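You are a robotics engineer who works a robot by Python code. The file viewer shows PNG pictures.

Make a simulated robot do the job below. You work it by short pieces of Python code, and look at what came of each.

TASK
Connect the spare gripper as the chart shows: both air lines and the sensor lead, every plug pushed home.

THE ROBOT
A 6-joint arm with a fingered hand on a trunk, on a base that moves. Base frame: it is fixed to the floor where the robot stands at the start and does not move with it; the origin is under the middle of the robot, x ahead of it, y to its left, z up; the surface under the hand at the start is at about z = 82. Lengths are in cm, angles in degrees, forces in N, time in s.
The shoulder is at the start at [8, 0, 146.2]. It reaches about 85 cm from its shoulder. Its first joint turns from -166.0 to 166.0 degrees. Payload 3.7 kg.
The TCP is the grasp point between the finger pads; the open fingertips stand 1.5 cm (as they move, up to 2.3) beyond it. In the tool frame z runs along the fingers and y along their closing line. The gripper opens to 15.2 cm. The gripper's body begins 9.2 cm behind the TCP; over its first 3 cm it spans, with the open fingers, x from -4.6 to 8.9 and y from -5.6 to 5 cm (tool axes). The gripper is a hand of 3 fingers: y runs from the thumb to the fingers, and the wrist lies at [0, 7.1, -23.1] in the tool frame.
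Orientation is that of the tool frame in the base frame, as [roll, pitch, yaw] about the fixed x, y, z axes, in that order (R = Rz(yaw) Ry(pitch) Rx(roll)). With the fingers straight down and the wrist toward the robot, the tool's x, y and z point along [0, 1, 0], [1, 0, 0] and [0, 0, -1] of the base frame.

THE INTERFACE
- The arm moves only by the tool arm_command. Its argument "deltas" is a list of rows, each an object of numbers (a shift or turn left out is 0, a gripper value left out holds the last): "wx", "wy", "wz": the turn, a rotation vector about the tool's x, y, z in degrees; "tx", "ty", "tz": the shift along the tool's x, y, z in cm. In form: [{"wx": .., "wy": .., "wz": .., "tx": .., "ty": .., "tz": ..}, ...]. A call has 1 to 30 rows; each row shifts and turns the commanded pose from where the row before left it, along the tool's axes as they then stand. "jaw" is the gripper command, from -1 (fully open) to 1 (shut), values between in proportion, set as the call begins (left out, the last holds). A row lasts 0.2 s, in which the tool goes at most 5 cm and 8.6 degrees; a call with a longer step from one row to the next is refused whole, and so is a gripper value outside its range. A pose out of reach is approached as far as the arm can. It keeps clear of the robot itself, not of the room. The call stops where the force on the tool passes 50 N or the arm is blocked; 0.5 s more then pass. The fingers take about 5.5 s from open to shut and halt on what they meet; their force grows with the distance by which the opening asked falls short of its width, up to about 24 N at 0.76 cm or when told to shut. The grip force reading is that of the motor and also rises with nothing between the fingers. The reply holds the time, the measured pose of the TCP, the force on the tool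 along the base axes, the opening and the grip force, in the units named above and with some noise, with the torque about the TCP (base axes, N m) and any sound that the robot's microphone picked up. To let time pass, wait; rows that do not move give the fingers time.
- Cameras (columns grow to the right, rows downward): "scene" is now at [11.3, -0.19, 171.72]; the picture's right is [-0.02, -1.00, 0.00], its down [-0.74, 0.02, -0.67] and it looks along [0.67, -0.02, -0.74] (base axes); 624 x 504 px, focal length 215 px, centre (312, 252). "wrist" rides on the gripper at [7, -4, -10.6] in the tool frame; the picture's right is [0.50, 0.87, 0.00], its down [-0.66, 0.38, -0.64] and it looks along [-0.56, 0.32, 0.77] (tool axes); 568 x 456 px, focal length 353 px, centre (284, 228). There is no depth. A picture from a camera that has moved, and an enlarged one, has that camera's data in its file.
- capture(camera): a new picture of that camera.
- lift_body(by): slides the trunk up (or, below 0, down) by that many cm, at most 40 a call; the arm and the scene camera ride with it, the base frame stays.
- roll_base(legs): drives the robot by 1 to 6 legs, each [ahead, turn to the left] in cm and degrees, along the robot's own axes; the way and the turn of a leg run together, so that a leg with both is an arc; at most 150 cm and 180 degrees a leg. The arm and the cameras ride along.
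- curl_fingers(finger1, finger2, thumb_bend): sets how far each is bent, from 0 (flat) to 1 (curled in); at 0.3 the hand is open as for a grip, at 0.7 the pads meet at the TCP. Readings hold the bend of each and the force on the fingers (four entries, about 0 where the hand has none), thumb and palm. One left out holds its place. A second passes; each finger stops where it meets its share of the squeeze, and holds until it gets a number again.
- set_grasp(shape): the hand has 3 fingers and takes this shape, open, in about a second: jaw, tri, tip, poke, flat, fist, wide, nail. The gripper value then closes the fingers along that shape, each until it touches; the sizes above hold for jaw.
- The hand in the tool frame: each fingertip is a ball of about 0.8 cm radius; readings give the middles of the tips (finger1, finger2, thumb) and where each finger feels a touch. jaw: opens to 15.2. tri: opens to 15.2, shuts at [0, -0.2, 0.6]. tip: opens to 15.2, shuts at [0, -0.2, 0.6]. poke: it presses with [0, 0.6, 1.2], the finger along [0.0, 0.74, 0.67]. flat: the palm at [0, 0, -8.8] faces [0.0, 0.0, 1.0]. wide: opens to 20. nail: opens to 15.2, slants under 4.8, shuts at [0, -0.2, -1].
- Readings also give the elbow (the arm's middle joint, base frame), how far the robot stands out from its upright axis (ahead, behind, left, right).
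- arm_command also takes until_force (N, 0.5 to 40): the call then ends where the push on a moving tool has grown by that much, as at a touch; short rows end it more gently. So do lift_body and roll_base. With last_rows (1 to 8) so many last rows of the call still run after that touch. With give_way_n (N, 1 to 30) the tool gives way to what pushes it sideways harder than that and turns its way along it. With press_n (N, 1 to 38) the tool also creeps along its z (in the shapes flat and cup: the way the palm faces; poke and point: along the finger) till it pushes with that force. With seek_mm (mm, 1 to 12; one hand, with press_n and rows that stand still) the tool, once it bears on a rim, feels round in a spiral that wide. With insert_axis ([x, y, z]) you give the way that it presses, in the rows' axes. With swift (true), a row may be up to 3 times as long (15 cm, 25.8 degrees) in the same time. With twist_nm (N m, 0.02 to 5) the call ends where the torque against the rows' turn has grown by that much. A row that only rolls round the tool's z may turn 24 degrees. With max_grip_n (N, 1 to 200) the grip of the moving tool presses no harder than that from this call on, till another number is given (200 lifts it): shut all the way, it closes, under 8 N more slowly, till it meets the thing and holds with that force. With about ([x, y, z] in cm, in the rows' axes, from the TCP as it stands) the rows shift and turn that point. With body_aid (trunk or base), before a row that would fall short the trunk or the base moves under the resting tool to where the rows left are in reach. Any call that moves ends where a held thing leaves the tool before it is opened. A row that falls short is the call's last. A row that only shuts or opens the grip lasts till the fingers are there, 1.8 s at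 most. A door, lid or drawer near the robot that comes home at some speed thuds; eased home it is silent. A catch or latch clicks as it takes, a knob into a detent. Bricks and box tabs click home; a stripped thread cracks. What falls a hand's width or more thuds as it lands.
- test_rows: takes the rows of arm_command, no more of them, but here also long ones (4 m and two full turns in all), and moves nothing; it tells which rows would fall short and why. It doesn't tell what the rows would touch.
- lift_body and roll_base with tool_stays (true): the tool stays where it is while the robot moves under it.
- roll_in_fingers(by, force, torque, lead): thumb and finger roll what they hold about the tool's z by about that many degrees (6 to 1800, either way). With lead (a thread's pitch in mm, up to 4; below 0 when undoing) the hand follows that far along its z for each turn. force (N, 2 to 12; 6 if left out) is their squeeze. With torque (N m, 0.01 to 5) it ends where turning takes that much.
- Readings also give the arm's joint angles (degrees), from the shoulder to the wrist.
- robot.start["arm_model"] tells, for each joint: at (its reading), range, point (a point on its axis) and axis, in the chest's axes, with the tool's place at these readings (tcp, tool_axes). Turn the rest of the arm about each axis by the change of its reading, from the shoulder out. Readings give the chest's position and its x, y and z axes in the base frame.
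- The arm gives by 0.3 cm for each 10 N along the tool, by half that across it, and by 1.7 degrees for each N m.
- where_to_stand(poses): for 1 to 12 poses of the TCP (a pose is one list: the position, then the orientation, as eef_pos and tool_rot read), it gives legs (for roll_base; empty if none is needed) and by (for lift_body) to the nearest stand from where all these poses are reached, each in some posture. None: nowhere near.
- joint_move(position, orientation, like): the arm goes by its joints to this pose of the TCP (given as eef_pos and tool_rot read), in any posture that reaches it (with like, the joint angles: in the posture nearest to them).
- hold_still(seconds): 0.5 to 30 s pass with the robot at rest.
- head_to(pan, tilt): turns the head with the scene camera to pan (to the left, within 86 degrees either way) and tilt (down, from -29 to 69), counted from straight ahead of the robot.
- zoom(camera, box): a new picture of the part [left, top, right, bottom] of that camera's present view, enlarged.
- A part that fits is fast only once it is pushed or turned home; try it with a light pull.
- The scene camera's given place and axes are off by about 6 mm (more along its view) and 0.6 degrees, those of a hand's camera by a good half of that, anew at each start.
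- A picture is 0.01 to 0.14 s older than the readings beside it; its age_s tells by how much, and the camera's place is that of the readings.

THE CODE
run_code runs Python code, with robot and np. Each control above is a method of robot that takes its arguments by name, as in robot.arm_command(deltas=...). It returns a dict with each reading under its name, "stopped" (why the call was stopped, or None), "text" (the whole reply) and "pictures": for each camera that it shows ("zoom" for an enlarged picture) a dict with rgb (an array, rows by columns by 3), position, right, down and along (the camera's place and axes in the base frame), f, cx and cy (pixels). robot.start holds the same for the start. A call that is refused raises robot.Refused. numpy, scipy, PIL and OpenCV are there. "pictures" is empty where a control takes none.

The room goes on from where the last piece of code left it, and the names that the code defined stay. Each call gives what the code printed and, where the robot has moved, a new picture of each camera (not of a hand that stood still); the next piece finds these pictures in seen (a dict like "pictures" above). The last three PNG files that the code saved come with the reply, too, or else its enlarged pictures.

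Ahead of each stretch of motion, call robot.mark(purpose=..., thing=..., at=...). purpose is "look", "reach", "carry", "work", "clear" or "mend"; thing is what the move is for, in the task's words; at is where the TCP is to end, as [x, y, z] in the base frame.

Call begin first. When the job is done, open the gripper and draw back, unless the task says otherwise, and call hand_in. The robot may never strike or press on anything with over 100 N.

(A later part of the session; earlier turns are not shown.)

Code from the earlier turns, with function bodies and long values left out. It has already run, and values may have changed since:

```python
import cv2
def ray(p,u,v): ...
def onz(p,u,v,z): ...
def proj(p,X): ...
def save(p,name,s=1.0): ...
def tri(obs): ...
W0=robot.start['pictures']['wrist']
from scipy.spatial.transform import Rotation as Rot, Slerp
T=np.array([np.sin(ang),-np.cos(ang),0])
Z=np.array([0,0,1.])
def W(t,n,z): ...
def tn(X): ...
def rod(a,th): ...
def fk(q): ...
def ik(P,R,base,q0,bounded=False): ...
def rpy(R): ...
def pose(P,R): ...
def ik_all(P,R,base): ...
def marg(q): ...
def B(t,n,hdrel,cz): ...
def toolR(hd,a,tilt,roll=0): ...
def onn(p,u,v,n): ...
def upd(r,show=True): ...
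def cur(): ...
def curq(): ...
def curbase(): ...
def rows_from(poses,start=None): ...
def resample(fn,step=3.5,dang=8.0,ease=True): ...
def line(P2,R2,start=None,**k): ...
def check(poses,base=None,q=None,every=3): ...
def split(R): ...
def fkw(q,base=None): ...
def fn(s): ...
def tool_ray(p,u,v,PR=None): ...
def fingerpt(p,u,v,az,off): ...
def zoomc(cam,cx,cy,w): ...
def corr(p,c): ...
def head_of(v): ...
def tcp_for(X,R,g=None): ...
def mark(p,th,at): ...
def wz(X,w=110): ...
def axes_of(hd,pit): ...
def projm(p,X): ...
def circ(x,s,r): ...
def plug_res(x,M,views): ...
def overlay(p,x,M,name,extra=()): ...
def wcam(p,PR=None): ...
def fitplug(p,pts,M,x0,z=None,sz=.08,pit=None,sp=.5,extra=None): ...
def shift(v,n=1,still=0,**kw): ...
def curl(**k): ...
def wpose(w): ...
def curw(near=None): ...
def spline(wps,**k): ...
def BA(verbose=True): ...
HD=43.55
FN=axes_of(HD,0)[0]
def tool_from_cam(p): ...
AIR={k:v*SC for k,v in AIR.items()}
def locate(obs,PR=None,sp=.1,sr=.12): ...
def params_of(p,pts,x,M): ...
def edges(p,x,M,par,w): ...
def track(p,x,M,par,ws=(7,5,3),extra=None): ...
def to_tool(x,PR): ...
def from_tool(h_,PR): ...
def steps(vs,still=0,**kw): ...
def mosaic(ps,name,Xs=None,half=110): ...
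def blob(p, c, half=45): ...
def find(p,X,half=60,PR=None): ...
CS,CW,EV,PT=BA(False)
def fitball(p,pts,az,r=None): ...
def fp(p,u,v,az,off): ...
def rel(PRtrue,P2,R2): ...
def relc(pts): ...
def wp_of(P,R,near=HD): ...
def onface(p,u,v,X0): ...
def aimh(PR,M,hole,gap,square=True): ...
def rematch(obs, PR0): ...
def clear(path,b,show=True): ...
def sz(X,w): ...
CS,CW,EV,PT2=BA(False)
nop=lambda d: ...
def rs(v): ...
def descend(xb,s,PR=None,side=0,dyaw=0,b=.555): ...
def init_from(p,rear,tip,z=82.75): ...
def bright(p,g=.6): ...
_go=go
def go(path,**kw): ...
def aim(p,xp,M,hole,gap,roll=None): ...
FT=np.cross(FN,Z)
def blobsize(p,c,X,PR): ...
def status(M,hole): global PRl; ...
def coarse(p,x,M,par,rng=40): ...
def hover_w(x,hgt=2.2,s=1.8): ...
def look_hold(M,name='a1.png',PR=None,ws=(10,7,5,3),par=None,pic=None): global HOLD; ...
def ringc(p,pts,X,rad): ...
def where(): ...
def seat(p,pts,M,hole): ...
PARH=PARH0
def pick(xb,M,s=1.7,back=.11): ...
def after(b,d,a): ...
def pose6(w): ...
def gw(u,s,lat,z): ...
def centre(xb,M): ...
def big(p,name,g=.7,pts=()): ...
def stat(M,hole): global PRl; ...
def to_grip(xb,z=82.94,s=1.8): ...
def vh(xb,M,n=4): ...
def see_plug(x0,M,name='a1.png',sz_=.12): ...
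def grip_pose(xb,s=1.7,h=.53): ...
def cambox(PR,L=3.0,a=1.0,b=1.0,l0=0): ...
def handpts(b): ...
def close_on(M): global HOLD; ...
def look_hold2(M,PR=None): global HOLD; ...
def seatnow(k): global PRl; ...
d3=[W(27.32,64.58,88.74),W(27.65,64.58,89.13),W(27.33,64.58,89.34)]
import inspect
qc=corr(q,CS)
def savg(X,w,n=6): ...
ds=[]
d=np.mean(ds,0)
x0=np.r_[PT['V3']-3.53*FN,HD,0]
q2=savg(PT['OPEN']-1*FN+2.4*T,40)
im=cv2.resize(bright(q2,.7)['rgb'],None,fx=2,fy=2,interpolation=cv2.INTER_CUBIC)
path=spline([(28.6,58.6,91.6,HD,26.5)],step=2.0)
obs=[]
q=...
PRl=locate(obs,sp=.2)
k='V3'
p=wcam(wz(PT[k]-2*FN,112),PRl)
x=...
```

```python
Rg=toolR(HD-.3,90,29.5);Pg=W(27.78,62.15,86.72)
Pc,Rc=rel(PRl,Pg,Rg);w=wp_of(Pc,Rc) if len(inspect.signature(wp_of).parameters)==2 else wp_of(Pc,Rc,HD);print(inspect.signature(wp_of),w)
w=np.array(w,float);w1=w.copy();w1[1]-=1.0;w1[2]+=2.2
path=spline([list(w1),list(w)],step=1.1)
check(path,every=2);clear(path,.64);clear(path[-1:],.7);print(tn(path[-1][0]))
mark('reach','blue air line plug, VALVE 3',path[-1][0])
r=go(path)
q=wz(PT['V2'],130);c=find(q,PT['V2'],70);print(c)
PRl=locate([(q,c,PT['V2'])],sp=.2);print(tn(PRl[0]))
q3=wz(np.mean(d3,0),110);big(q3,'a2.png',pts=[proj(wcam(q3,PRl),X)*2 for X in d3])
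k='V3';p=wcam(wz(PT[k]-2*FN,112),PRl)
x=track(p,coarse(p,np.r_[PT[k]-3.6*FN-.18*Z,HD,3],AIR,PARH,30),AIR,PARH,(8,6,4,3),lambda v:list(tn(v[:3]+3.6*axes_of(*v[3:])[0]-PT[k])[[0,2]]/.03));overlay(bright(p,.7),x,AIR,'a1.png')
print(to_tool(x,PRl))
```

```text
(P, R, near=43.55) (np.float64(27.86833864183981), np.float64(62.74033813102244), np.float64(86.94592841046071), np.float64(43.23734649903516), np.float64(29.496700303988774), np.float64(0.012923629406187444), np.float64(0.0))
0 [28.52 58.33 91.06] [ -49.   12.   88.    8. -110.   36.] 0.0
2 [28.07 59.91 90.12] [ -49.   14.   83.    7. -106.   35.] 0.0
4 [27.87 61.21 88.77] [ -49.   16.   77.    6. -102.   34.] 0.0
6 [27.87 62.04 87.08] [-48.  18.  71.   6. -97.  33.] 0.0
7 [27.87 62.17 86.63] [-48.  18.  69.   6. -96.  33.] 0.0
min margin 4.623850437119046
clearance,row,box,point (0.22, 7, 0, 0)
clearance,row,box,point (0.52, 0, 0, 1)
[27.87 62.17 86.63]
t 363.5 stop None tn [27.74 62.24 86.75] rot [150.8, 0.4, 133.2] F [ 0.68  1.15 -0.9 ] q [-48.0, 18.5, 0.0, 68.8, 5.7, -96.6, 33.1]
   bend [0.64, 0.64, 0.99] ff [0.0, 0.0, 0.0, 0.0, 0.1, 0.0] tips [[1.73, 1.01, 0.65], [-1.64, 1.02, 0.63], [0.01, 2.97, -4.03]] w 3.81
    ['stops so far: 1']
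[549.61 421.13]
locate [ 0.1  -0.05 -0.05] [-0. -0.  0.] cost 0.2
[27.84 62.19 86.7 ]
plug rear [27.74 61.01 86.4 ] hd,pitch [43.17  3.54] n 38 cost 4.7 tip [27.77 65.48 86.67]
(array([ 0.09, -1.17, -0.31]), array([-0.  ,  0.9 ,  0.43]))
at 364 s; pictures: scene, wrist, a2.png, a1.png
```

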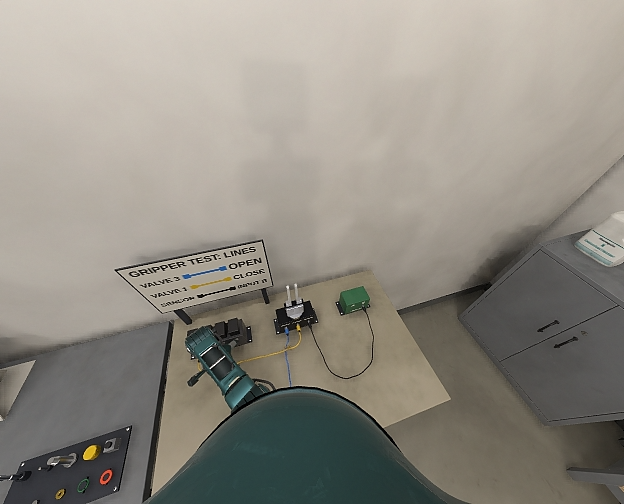

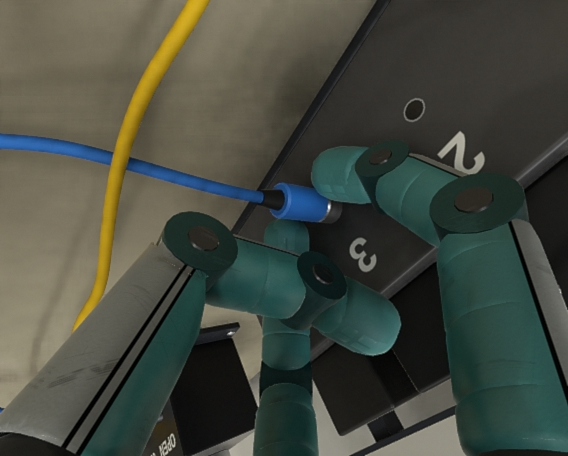

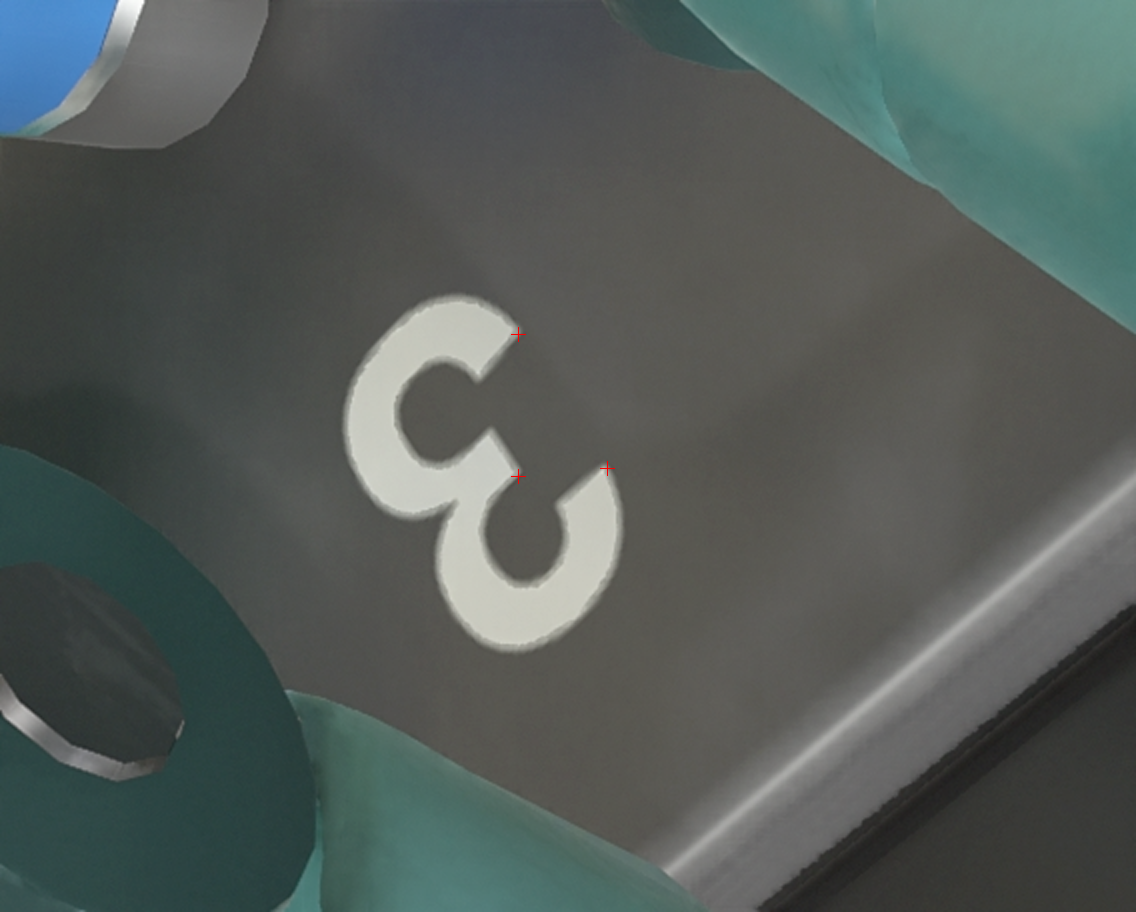

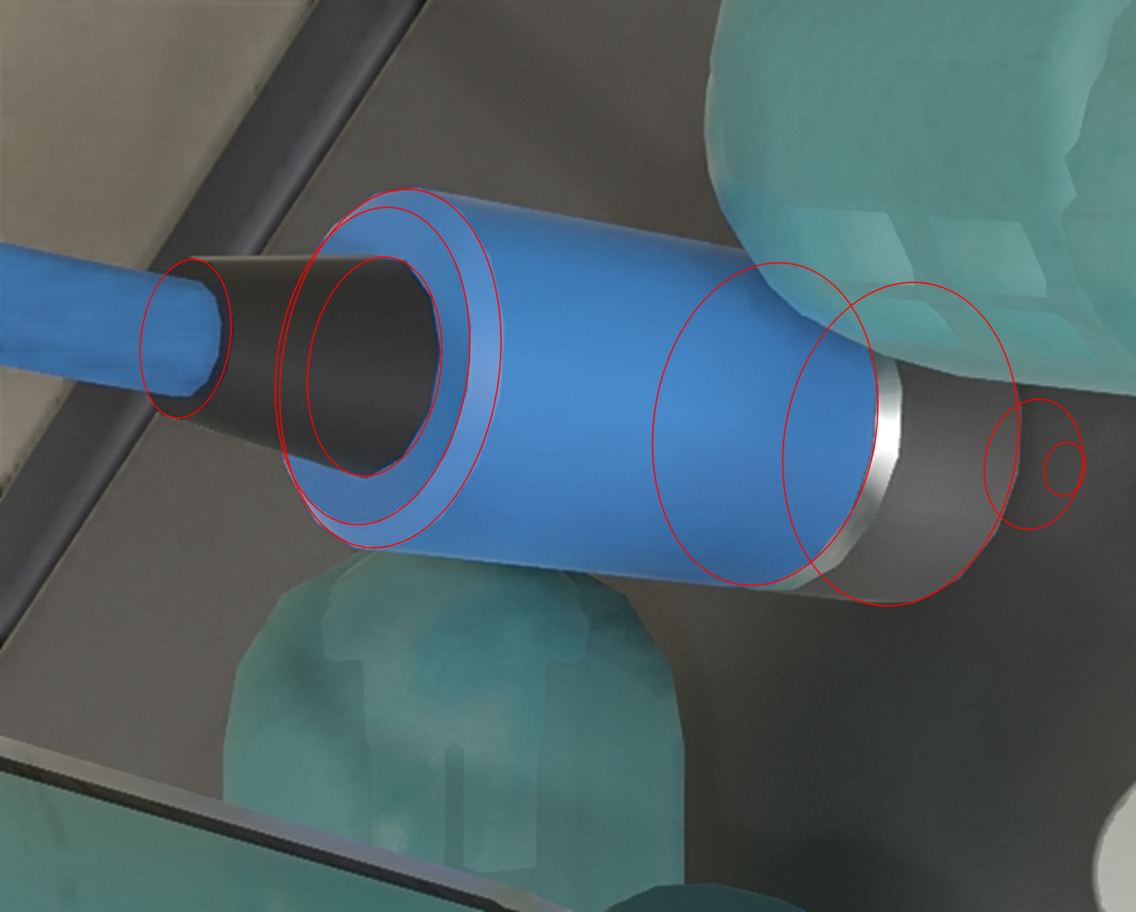

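```python
REF=[(q3,tuple(proj(wcam(q3,PRl),X)*2),X) for X in d3]+[(q,tuple(c),PT['V2'])];PRref=PRl;REFH=['V2'];HOLD=to_tool(x,PRl)
REF=REF[:3]
mark('work','blue air line plug, VALVE 3',cur()[0]+.1*FN)
curl(finger1=.672,finger2=.672)
r=curl(finger1=1.0,finger2=1.0)
o=stat(AIR,'V3')
```

```text
t 364.7 stop None tn [27.72 62.25 86.8 ] rot [150.8, 0.4, 133.2] F [-0.25  1.48  0.8 ] q [-48.0, 18.5, 0.0, 68.9, 5.6, -96.7, 33.1]
   bend [0.67, 0.66, 1.0] ff [4.9, 4.7, 0.0, 0.1, 0.0, 0.0] tips [[1.3, 0.77, 0.76], [-1.29, 0.67, 0.65], [0.01, 2.97, -4.03]] w 3.82
    [[0.63, 0.74, 0.74], [-0.53, 0.63, 0.73], None] 4.8
t 365.8 stop None tn [27.74 62.29 86.77] rot [150.8, 0.4, 133.2] F [-0.2   2.26  1.6 ] q [-47.9, 18.5, 0.0, 68.7, 5.6, -96.6, 33.0]
   bend [0.67, 0.67, 1.0] ff [9.5, 9.7, 0.0, 0.1, 0.0, 0.0] tips [[1.21, 0.69, 0.58], [-1.18, 0.69, 0.73], [0.01, 2.97, -4.03]] w 3.78
    [[0.59, 0.7, 0.63], [-0.58, 0.73, 0.7], None] 9.5
matched 3 of 3
locate [ 0.09 -0.04 -0.05] [-0. -0.  0.] cost 0.2
score 10.5
plug rear [27.83 60.98 86.34] hd,pitch [44.92  4.58] n 37 cost 5.3 tip [27.72 65.44 86.7 ]
hold [-0.   -1.29 -0.29] [0.029, 0.909, 0.416]
tip-hole [-0.08  0.86  0.08] angles 1.3722764014787145 4.579266910798307
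at 366 s; pictures: scene, wrist, a1.png
```

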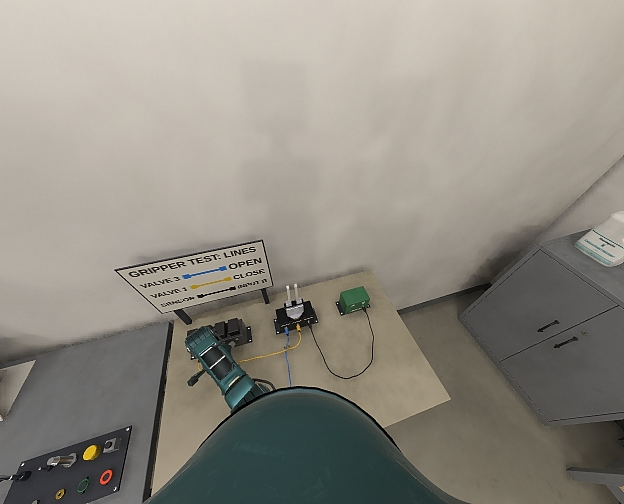

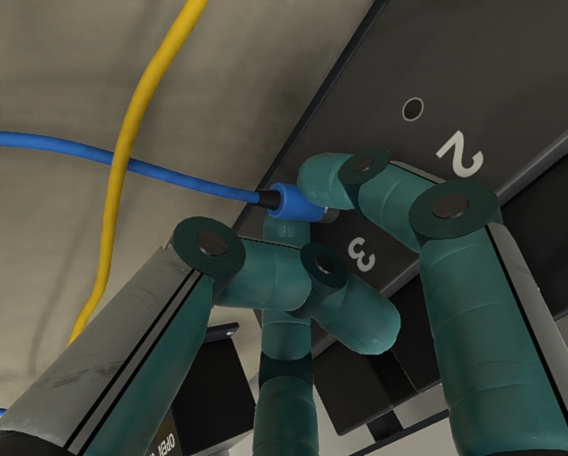

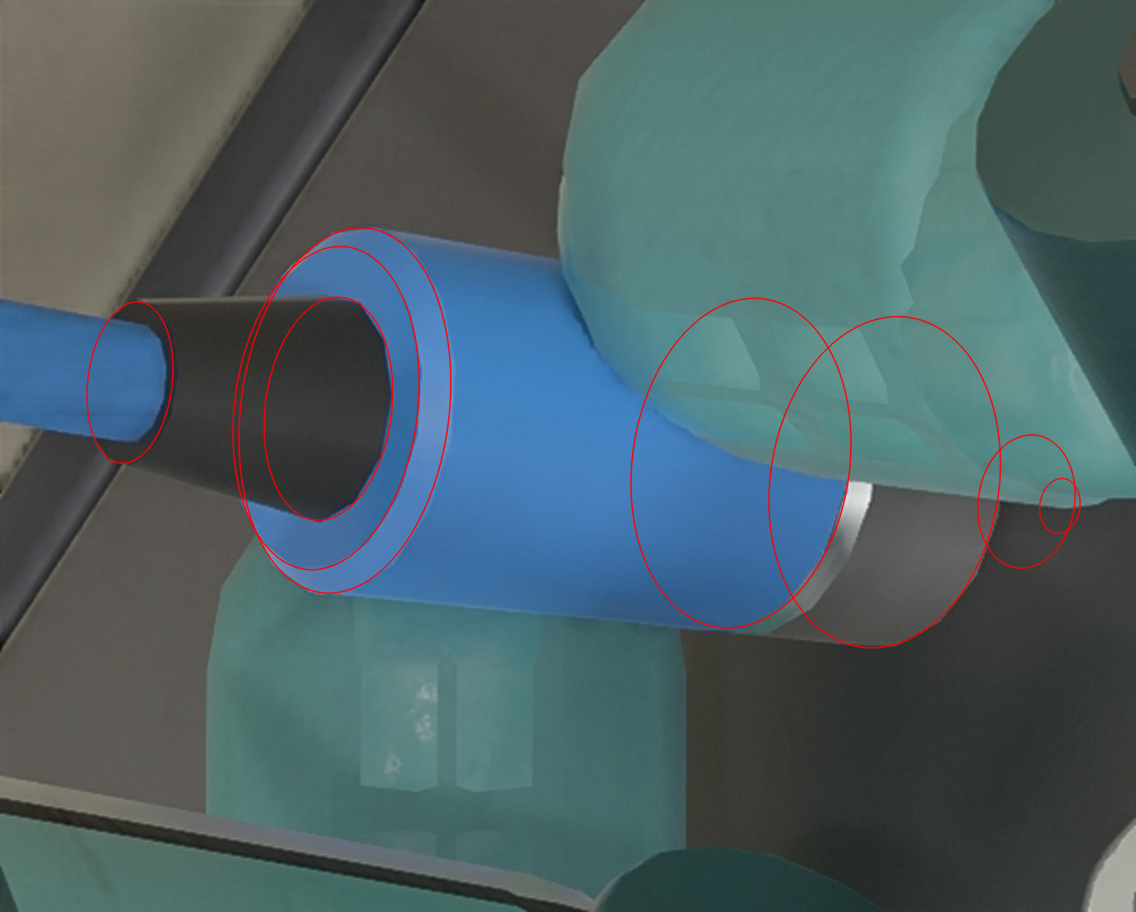

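```python
Pt,Rt=PRl;Q=rod(FT,np.radians(-2.2));H=PT['V3']
P2=H+Q@(Pt-H)+.1*Z-.04*FT;R2=Q@Rt;print(tn(P2-Pt),wp_of(P2,R2)[4]);clear([(P2+.15*FN,R2)],.67)
P,R=cur();Pc,Rc=rel(PRl,P2,R2);rv=Rot.from_matrix(R.T@Rc).as_rotvec()
path=[(P+(Pc-P)*a+b*FN,R@Rot.from_rotvec(rv*a).as_matrix()) for a,b in [(.35,.1),(.7,.25),(1,.45),(1,.7),(1,.95),(1,1.15),(1,1.15),(1,1.15)]]
rows=[];Pp,Rp=P,R
for Pn,Rn in path:
    rows.append(dict(zip(('tx','ty','tz','wx','wy','wz'),map(lambda v:round(float(v),5),np.r_[Rp.T@(Pn-Pp),np.degrees(Rot.from_matrix(Rp.T@Rn).as_rotvec())]))));Pp,Rp=Pn,Rn
assert tn(P2-Pt)[2]>.1
mark('work','blue air line plug, VALVE 3',Pc+.1*FN)
r=upd(robot.arm_command(deltas=rows));print([l for l in r['text'].split('\n') if 'heard' in l or 'touch' in l],tn(r.get('mean force',r['wrist_force'])))
o=stat(AIR,'V3');p,x=seatnow('V3')
```

```text
[-0.04  0.01  0.19] 26.999065168500255
clearance,row,box,point (0.09, 0, 0, 1)
t 367.8 stop None tn [27.83 62.58 86.83] rot [153.4, 0.4, 133.5] F [ -0.5  -13.17   1.7 ] q [-46.7, 21.2, 0.0, 65.0, 6.8, -97.9, 31.6]
   bend [0.67, 0.67, 1.0] ff [17.0, 15.7, 0.0, 0.0, 0.0, 0.1] tips [[1.21, 0.69, 0.58], [-1.16, 0.62, 0.69], [0.01, 2.97, -4.03]] w 3.76
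['touch: [[0.57, 0.73, 0.58], [-0.59, 0.7, 0.58], -]'] [ -0.99 -13.93   1.53]
matched 3 of 3
locate [ 0.01 -0.07 -0.02] [ 0.01  0.   -0.  ] cost 0.1
score 10.5
plug rear [27.84 61.03 86.55] hd,pitch [44.96  1.51] n 37 cost 5.6 tip [27.73 65.5  86.67]
hold [ 0.01 -1.44 -0.43] [0.025, 0.905, 0.424]
tip-hole [-0.08  0.92  0.05] angles 1.4087885124479484 1.510106210421513
matched 3 of 3
locate [ 0.04 -0.03 -0.04] [ 0.  0. -0.] cost 0.1
tool [27.87 62.55 86.79]
plug rear [27.87 61.07 86.53] hd,pitch [44.82  1.57] n 37 cost 5.2 tip [27.77 65.54 86.65]
at 368 s; pictures: scene, wrist, a1.png
```

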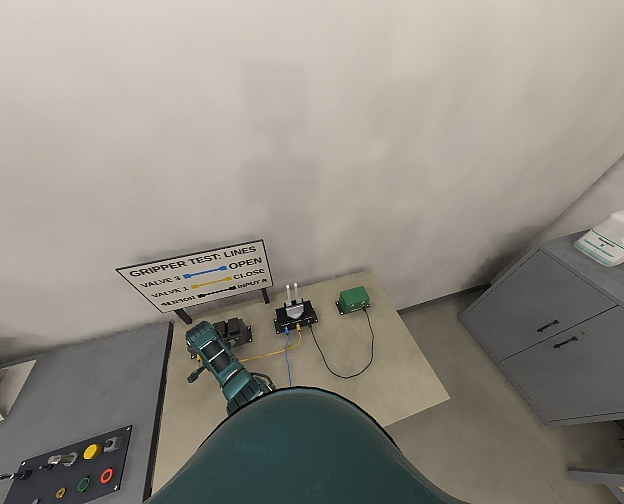

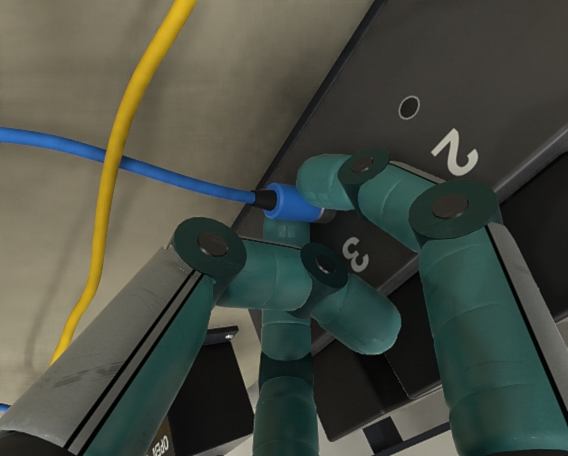

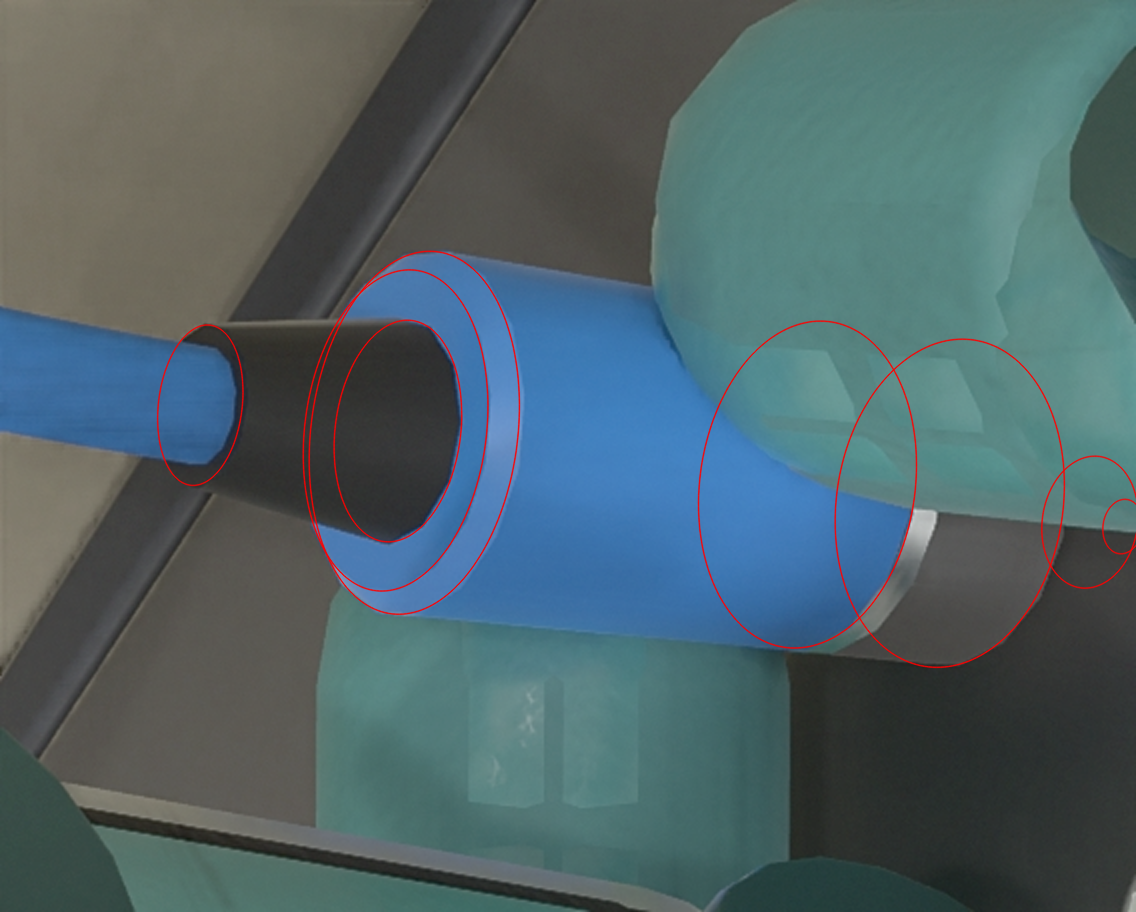

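```python
mark('work','blue air line plug, VALVE 3',cur()[0])
r=steps([.09*Z-.03*FT+.04*FN]*2+[-.24*FN-.035*Z]*4,still=2)
p,x=seatnow('V3')
```

```text
t 369.6 stop None tn [27.79 62.38 86.83] rot [153.1, 0.3, 133.4] F [ 0.64 -2.95 -1.3 ] q [-47.1, 20.3, 0.0, 66.7, 6.7, -98.3, 32.2]
   bend [0.67, 0.67, 1.0] ff [12.3, 12.7, 0.1, 0.0, 0.1, 0.0] tips [[1.21, 0.69, 0.58], [-1.22, 0.63, 0.66], [0.01, 2.97, -4.03]] w 3.78
    ['mean force: [-2.58, -3.07, -1.66]', 'touch: [[0.59, 0.66, 0.58], [-0.65, 0.76, 0.74], -]', 'stops so far: 1'] [ 0.45 -3.98 -1.66]
matched 3 of 3
locate [0.03 0.02 0.07] [ 0. -0. -0.] cost 0.1
tool [27.82 62.4  86.9 ]
plug rear [27.84 61.06 86.59] hd,pitch [44.49  0.67] n 37 cost 5.2 tip [27.76 65.53 86.65]
at 370 s; pictures: scene, wrist, a1.png
```

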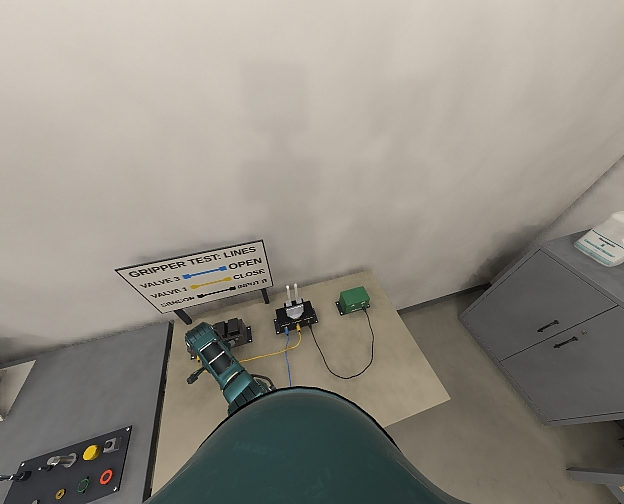

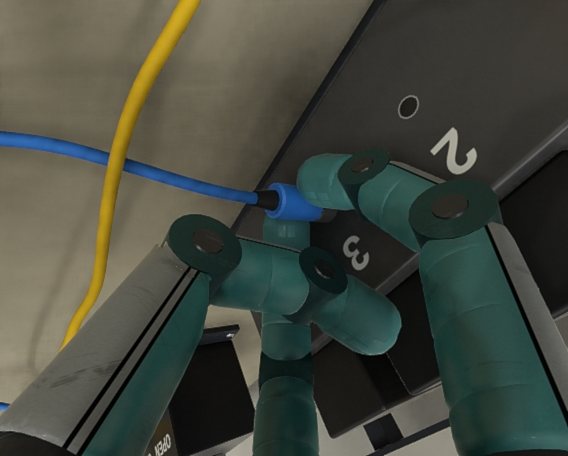

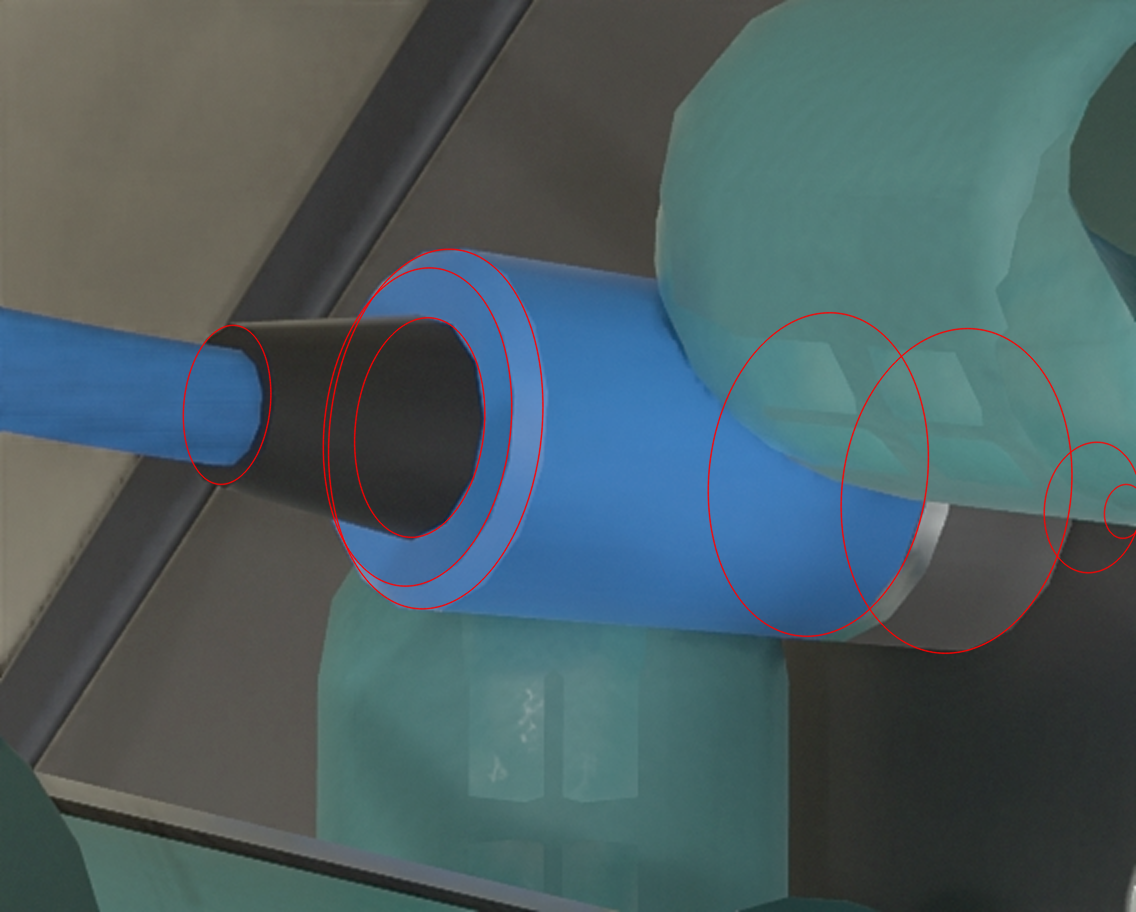

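```python
mark('clear','blue air line plug, VALVE 3',cur()[0])
r=steps([-.18*FN-.09*Z+.01*FT])
r=curl(finger1=.645,finger2=.645)
p,x=seatnow('V3')
print(curw(HD))
path=spline([(27.8,62.2,88.0,HD,27),(27.8,61.0,90.0,HD,28),(27.5,58.5,95,HD,38),(27,55,104,HD,55),(27,52,112,HD,68)],step=3.5,dang=6)
check(path,every=1);clear(path[1:],.64)
```

```text
t 370.0 stop None tn [27.79 62.37 86.81] rot [153.0, 0.2, 133.4] F [ 0.29 -3.03 -0.2 ] q [-47.1, 20.1, 0.0, 67.1, 6.7, -98.2, 32.2]
   bend [0.67, 0.67, 1.0] ff [12.0, 12.1, 0.1, 0.1, 0.1, 0.0] tips [[1.21, 0.69, 0.58], [-1.22, 0.63, 0.66], [0.01, 2.97, -4.03]] w 3.78
    ['touch: [[0.64, 0.76, 0.58], [-0.63, 0.68, 0.73], -]', 'stops so far: 1'] 
t 371.2 stop None tn [27.87 62.59 86.79] rot [152.8, 0.1, 133.3] F [0.42 0.01 1.8 ] q [-47.1, 20.1, 0.0, 67.0, 6.6, -98.1, 32.2]
   bend [0.64, 0.64, 1.0] ff [0.1, 0.1, 0.0, 0.0, 0.0, 0.1] tips [[1.58, 0.92, 0.75], [-1.67, 1.01, 0.79], [0.01, 2.97, -4.03]] w 3.86
    None 0.1
matched 3 of 3
locate [ 0.01 -0.    0.06] [ 0.  0. -0.] cost 0.1
tool [27.88 62.59 86.85]
plug rear [27.84 61.09 86.59] hd,pitch [44.26  0.55] n 38 cost 5.7 tip [27.78 65.57 86.63]
[27.87 63.17 87.09 43.3  27.2  -0.1   0.  ]
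0 [27.8  61.48 87.89] [ -48.   18.   72.    7. -102.   33.] 0.0
1 [27.78 59.92 90.62] [ -50.   14.   84.    6. -107.   36.] 0.0
2 [27.61 58.7  93.04] [ -53.   10.   94.    4. -108.   39.] 0.0
3 [27.44 57.6  95.52] [ -57.    6.  102.    0. -109.   41.] 0.0
4 [27.24 56.52 98.25] [ -61.    4.  110.   -4. -110.   44.] 0.0
5 [ 27.06  55.5  101.06] [ -65.    1.  116.   -9. -110.   46.] 0.0
6 [ 27.    54.43 104.  ] [ -70.   -0.  122.  -14. -112.   48.] 0.0
7 [ 27.    53.35 106.95] [ -75.   -2.  127.  -20. -113.   49.] 0.0
8 [ 27.    52.28 109.92] [ -79.   -2.  131.  -26. -115.   50.] 0.0
9 [ 27.    51.76 111.4 ] [ -82.   -2.  133.  -29. -116.   50.] 0.0
min margin -1.185283416810634
clearance,row,box,point (2.48, 0, 0, 4)
at 371 s; pictures: scene, wrist, a1.png
```

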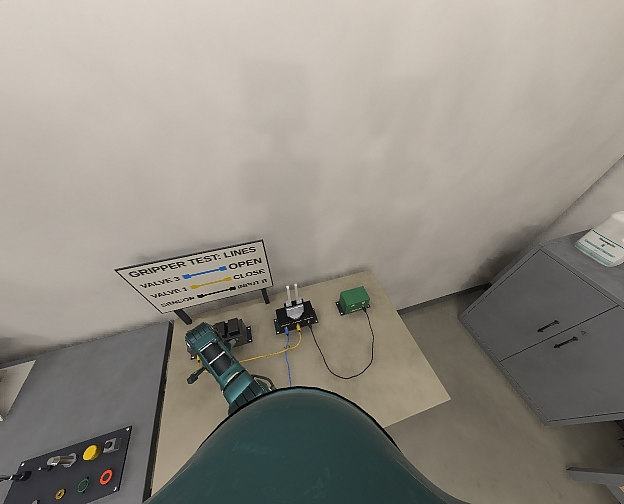

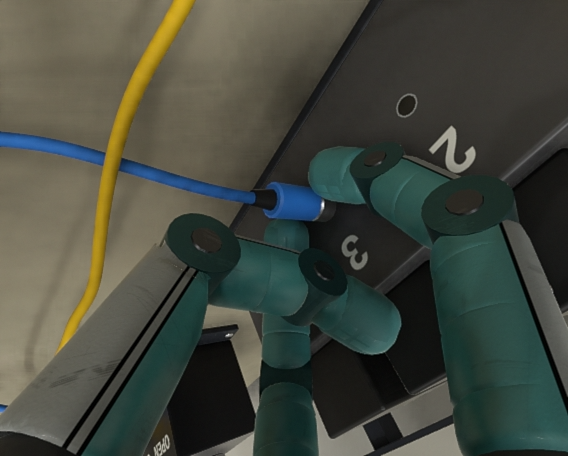

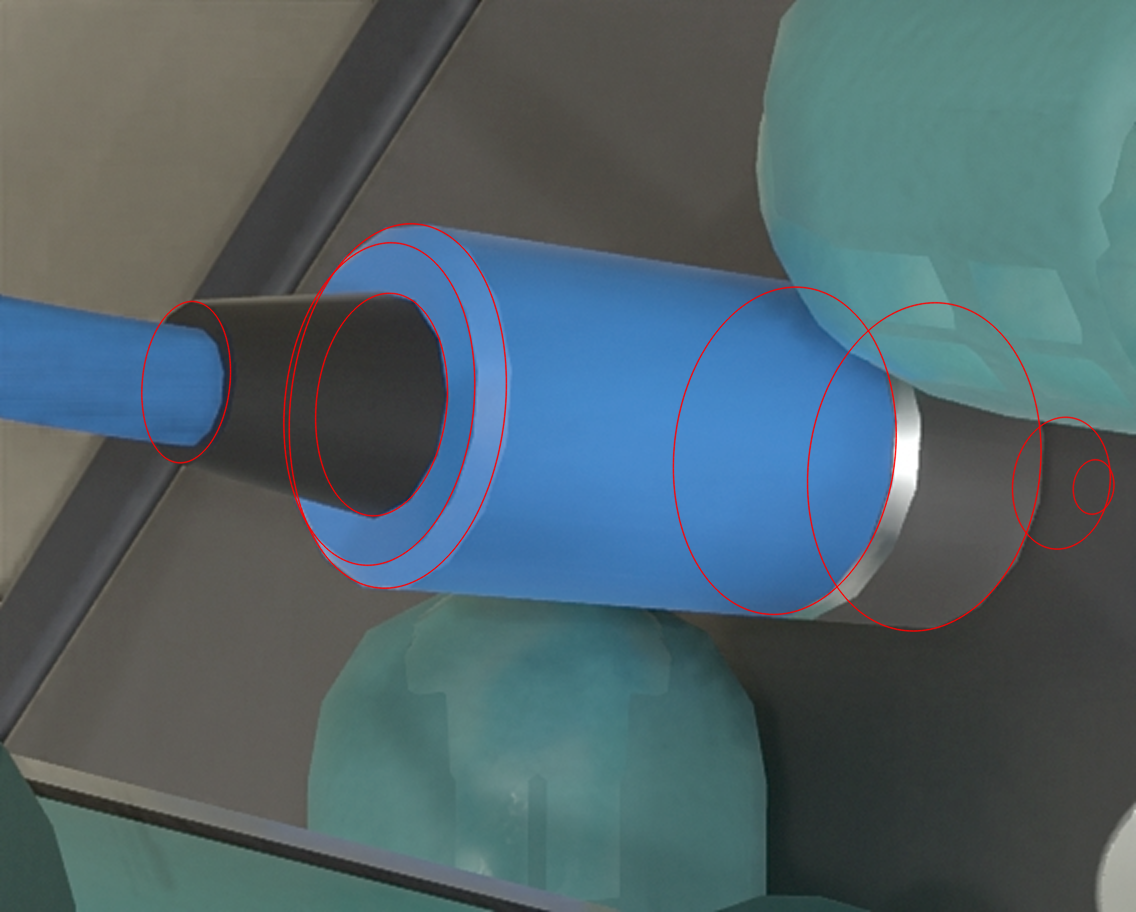

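```python
path=spline([(27.85,62.3,88.0,HD,27.2),(27.8,61.0,90.0,HD,28),(26.2,58,95,HD+2,35),(22.5,53.5,101.5,HD+9,47),(19,49.5,107,HD+16,58)],step=3.0,dang=6)
check(path,every=1);clear(path,.64)
i=next(i for i,(P,R) in enumerate(path) if P[2]>94.5)+1
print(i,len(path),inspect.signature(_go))
qq=curq();ok=True
for P,R in path:
    qq,e=ik(P,R,curbase(),qq);ok&=(e<.1 and marg(qq)>0)
if ok:
    mark('clear','connected lines',path[-1][0])
    r=go(path[:i]);r=go(path[i:],jaw=-1);print(r['text'])
```

```text
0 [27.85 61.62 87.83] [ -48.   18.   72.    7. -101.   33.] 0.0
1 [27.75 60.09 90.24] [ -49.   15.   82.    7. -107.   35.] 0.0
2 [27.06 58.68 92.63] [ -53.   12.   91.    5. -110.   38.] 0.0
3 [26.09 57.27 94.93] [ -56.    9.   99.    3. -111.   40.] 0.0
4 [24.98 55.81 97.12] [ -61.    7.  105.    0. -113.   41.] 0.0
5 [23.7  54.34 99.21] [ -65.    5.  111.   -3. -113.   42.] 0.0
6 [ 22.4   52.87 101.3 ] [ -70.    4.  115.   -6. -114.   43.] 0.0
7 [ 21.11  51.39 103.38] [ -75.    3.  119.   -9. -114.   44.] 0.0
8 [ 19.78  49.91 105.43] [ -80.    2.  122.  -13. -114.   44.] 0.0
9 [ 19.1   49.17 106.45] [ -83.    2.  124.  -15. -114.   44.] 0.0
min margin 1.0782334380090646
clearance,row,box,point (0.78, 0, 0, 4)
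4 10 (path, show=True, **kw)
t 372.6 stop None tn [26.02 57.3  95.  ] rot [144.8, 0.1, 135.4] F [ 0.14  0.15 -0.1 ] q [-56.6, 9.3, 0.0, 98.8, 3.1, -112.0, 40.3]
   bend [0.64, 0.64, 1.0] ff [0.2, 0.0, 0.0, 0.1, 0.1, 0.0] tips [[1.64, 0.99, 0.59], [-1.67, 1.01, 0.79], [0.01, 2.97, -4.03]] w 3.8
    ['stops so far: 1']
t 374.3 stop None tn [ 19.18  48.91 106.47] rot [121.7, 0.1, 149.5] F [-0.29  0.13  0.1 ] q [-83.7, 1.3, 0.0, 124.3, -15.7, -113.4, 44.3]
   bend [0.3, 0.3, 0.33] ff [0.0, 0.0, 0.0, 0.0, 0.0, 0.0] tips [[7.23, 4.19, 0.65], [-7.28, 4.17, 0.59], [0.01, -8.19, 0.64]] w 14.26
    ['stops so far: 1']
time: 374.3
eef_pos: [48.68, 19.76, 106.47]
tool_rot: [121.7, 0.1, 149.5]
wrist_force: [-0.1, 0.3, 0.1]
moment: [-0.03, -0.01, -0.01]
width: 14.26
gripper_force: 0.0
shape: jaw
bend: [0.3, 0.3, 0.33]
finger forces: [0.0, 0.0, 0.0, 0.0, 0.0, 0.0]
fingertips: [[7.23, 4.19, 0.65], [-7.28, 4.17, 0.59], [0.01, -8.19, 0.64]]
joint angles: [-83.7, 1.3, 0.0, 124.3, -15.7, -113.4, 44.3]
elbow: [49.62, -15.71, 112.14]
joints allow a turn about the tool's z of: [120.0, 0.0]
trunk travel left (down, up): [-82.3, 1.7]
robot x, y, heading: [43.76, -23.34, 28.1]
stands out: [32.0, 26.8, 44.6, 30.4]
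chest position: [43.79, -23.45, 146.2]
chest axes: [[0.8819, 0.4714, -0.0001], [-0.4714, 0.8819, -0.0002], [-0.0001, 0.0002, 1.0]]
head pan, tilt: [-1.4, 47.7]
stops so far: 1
at 374 s; pictures: scene, wrist
```

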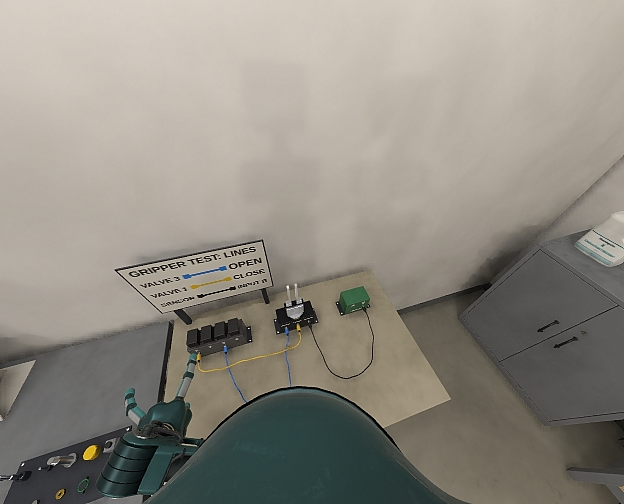

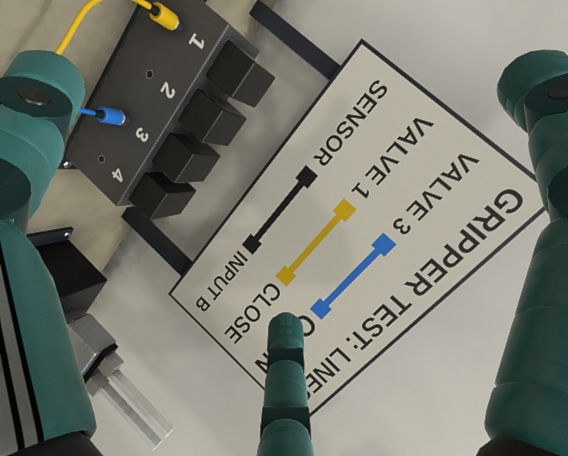

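```python
q=savg(PT['V2']+1.5*T-1*FN,56)
ds=[]
for k in ['V2','V4']:
    u=proj(q,PT[k])*2;c=blob(q,u,30);print(k,u,c)
    if c is not None: ds.append((c-u)/2)
d=np.mean(ds,0) if ds else np.zeros(2);q['cx']+=d[0]-.25;q['cy']+=d[1]-.25
def draw(q,hs,name):
    im=cv2.resize(bright(q,.7)['rgb'],None,fx=2,fy=2,interpolation=cv2.INTER_CUBIC)
    for h in hs:
        xx=np.r_[PT[h]-3.53*FN,HD,0]
        for k in ['rr','rb','bc','cf']: cv2.polylines(im,[np.round(projm(q,circ(xx,*AIR[k]))*2*16).astype(np.int32)],True,(255,0,0),1,cv2.LINE_AA,4)
    save(im,name)
draw(q,['V1','V3'],'a1.png')
obs=[]
for k in ['V2','V4']:
    z=wz(PT[k],100);c=find(z,PT[k],70)
    if c is not None: obs.append((z,c,PT[k]))
PRl=locate(obs,sp=.2)
for k in ['V3','V1']:
    p=wcam(wz(PT[k]-2*FN,70),PRl)
    x=track(p,coarse(p,np.r_[PT[k]-3.55*FN-.04*Z,HD,1],AIR,PARH,30),AIR,PARH,(8,6,4,3),lambda v:list(tn(v[:3]+3.6*axes_of(*v[3:])[0]-PT[k])[[0,2]]/.03))
overlay(bright(p,.7),x,AIR,'a2.png')
big(zoomc('scene',255,325,290),'a3.png',g=.9)
```

```text
V2 [531.6  472.63] [531.21 472.47]
V4 [1108.28  305.18] [1106.67  305.21]
locate [ 0.08 -0.08  0.05] [-0.03 -0.02 -0.  ] cost 0.3
plug rear [27.84 61.07 86.57] hd,pitch [44.15  1.05] n 38 cost 9.5 tip [27.79 65.55 86.65]
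plug rear [18.2  60.73 86.76] hd,pitch [43.97  1.71] n 38 cost 11.7 tip [18.17 65.2  86.89]
at 374 s; pictures: a1.png, a2.png, a3.png
```

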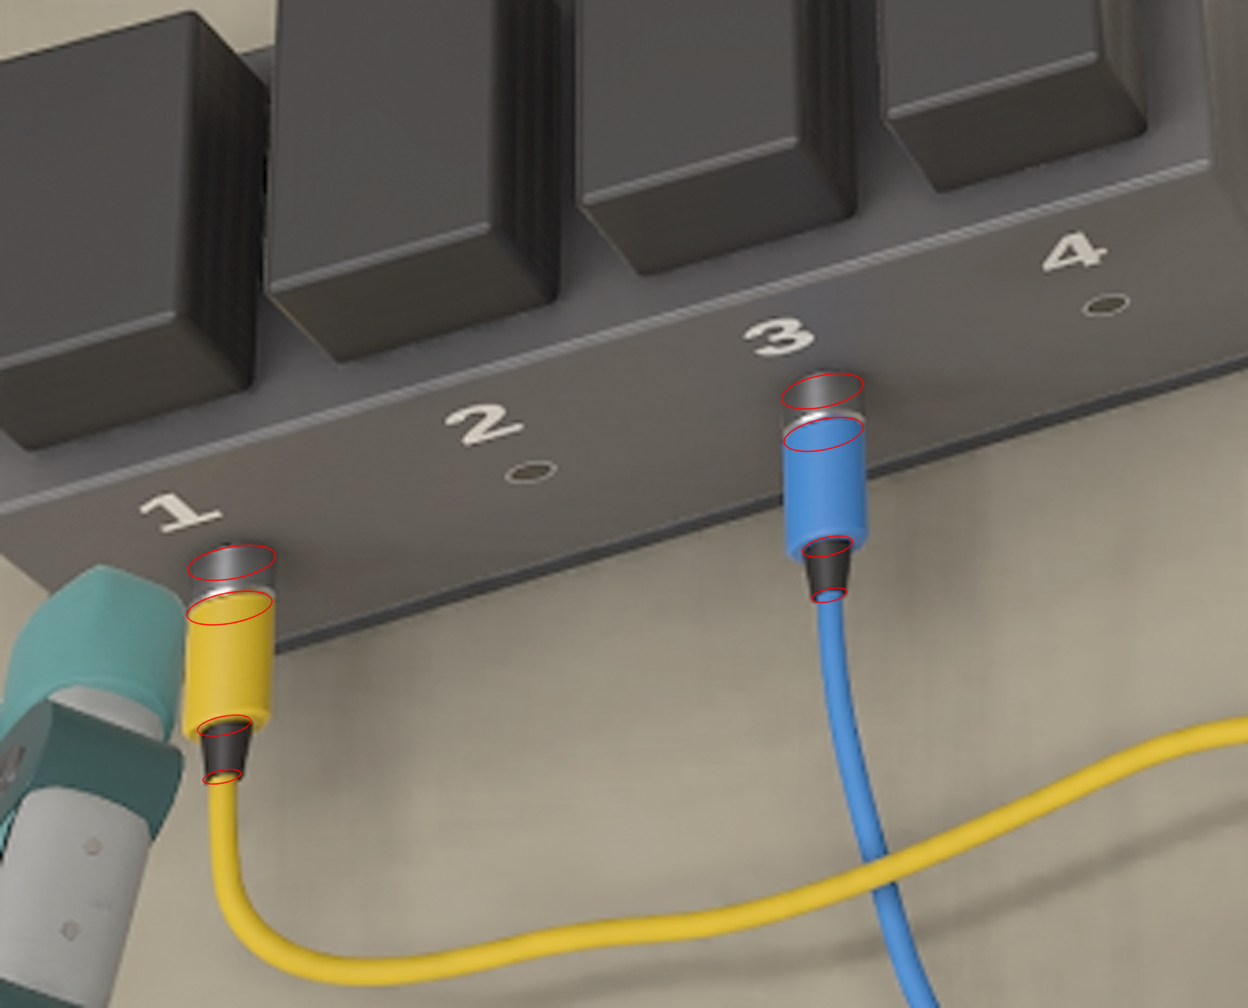

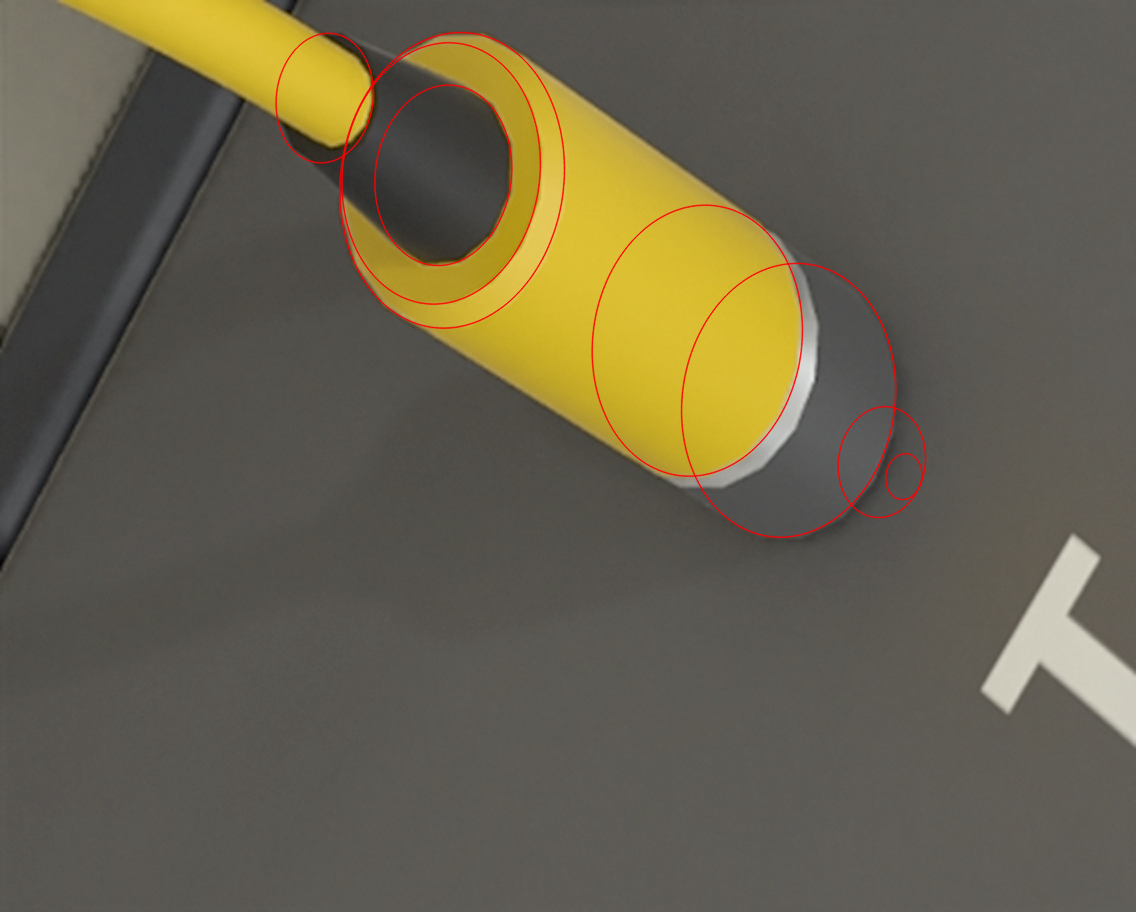

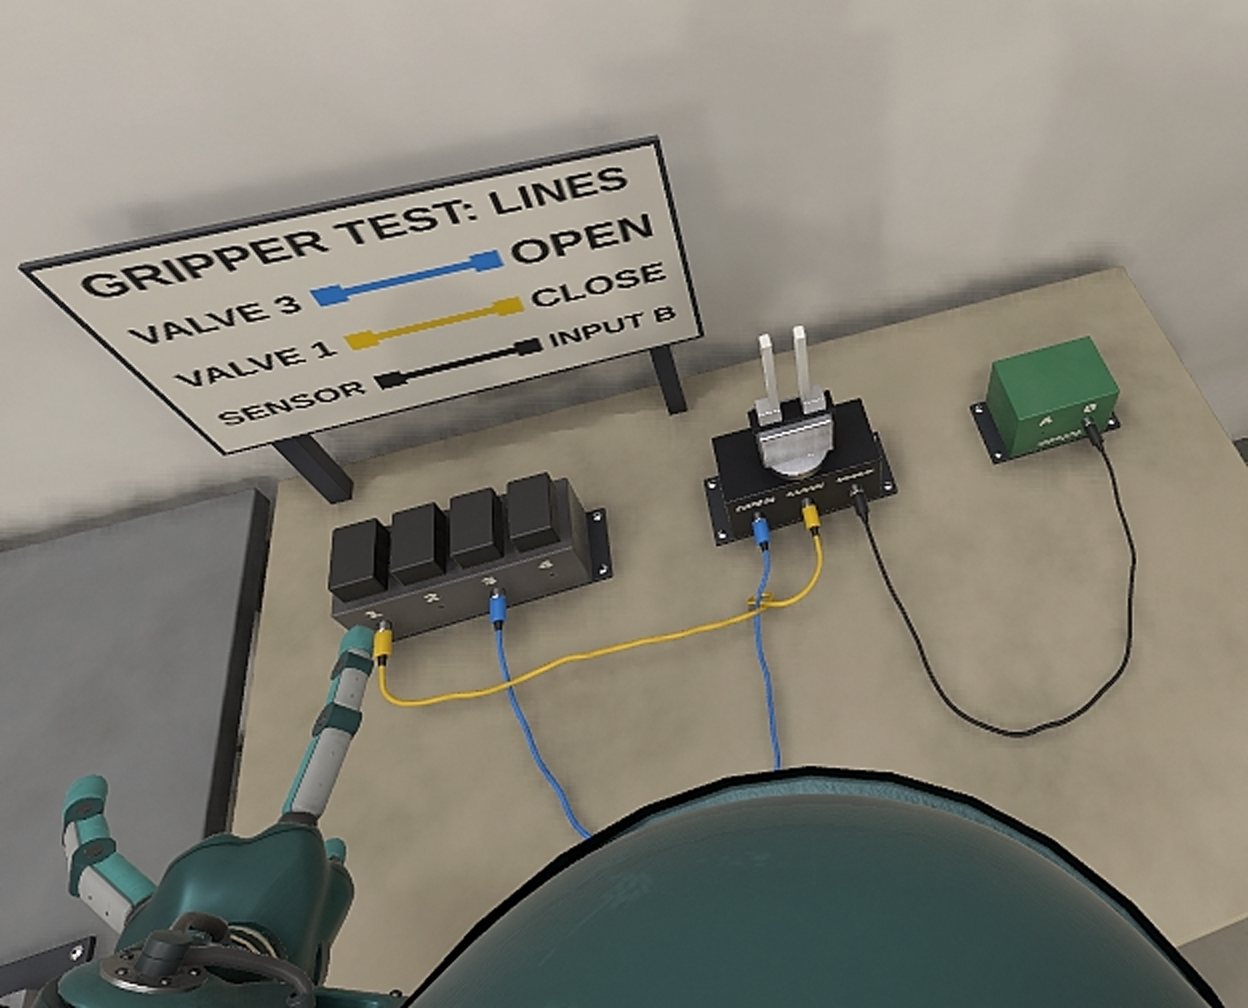

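```python
seat(p,edges(p,x,AIR,PARH,3),AIR,PT['V1'])
for k in ['V1','V3']:
    xx=np.r_[PT[k]-3.55*FN-.05*Z,HD,1];print(k,'head camera:',end=' ');seat(q,edges(q,xx,AIR,PARH,3),AIR,PT[k])
big(zoomc('scene',291,349,45),'a1.png')
big(zoomc('scene',325,325,110),'a2.png')
```

```text
stands out 3.55 0.45581849548408115 [ 2.33 -0.02  0.02] 18.9
V1 head camera: stands out 3.483 -1.6381905434465125 [5.01 0.   0.  ] 107.5
V3 head camera: stands out 3.486 -0.39189851066732473 [ 4.43 -0.03  0.02] 102.5
at 374 s; pictures: a1.png, a2.png
```

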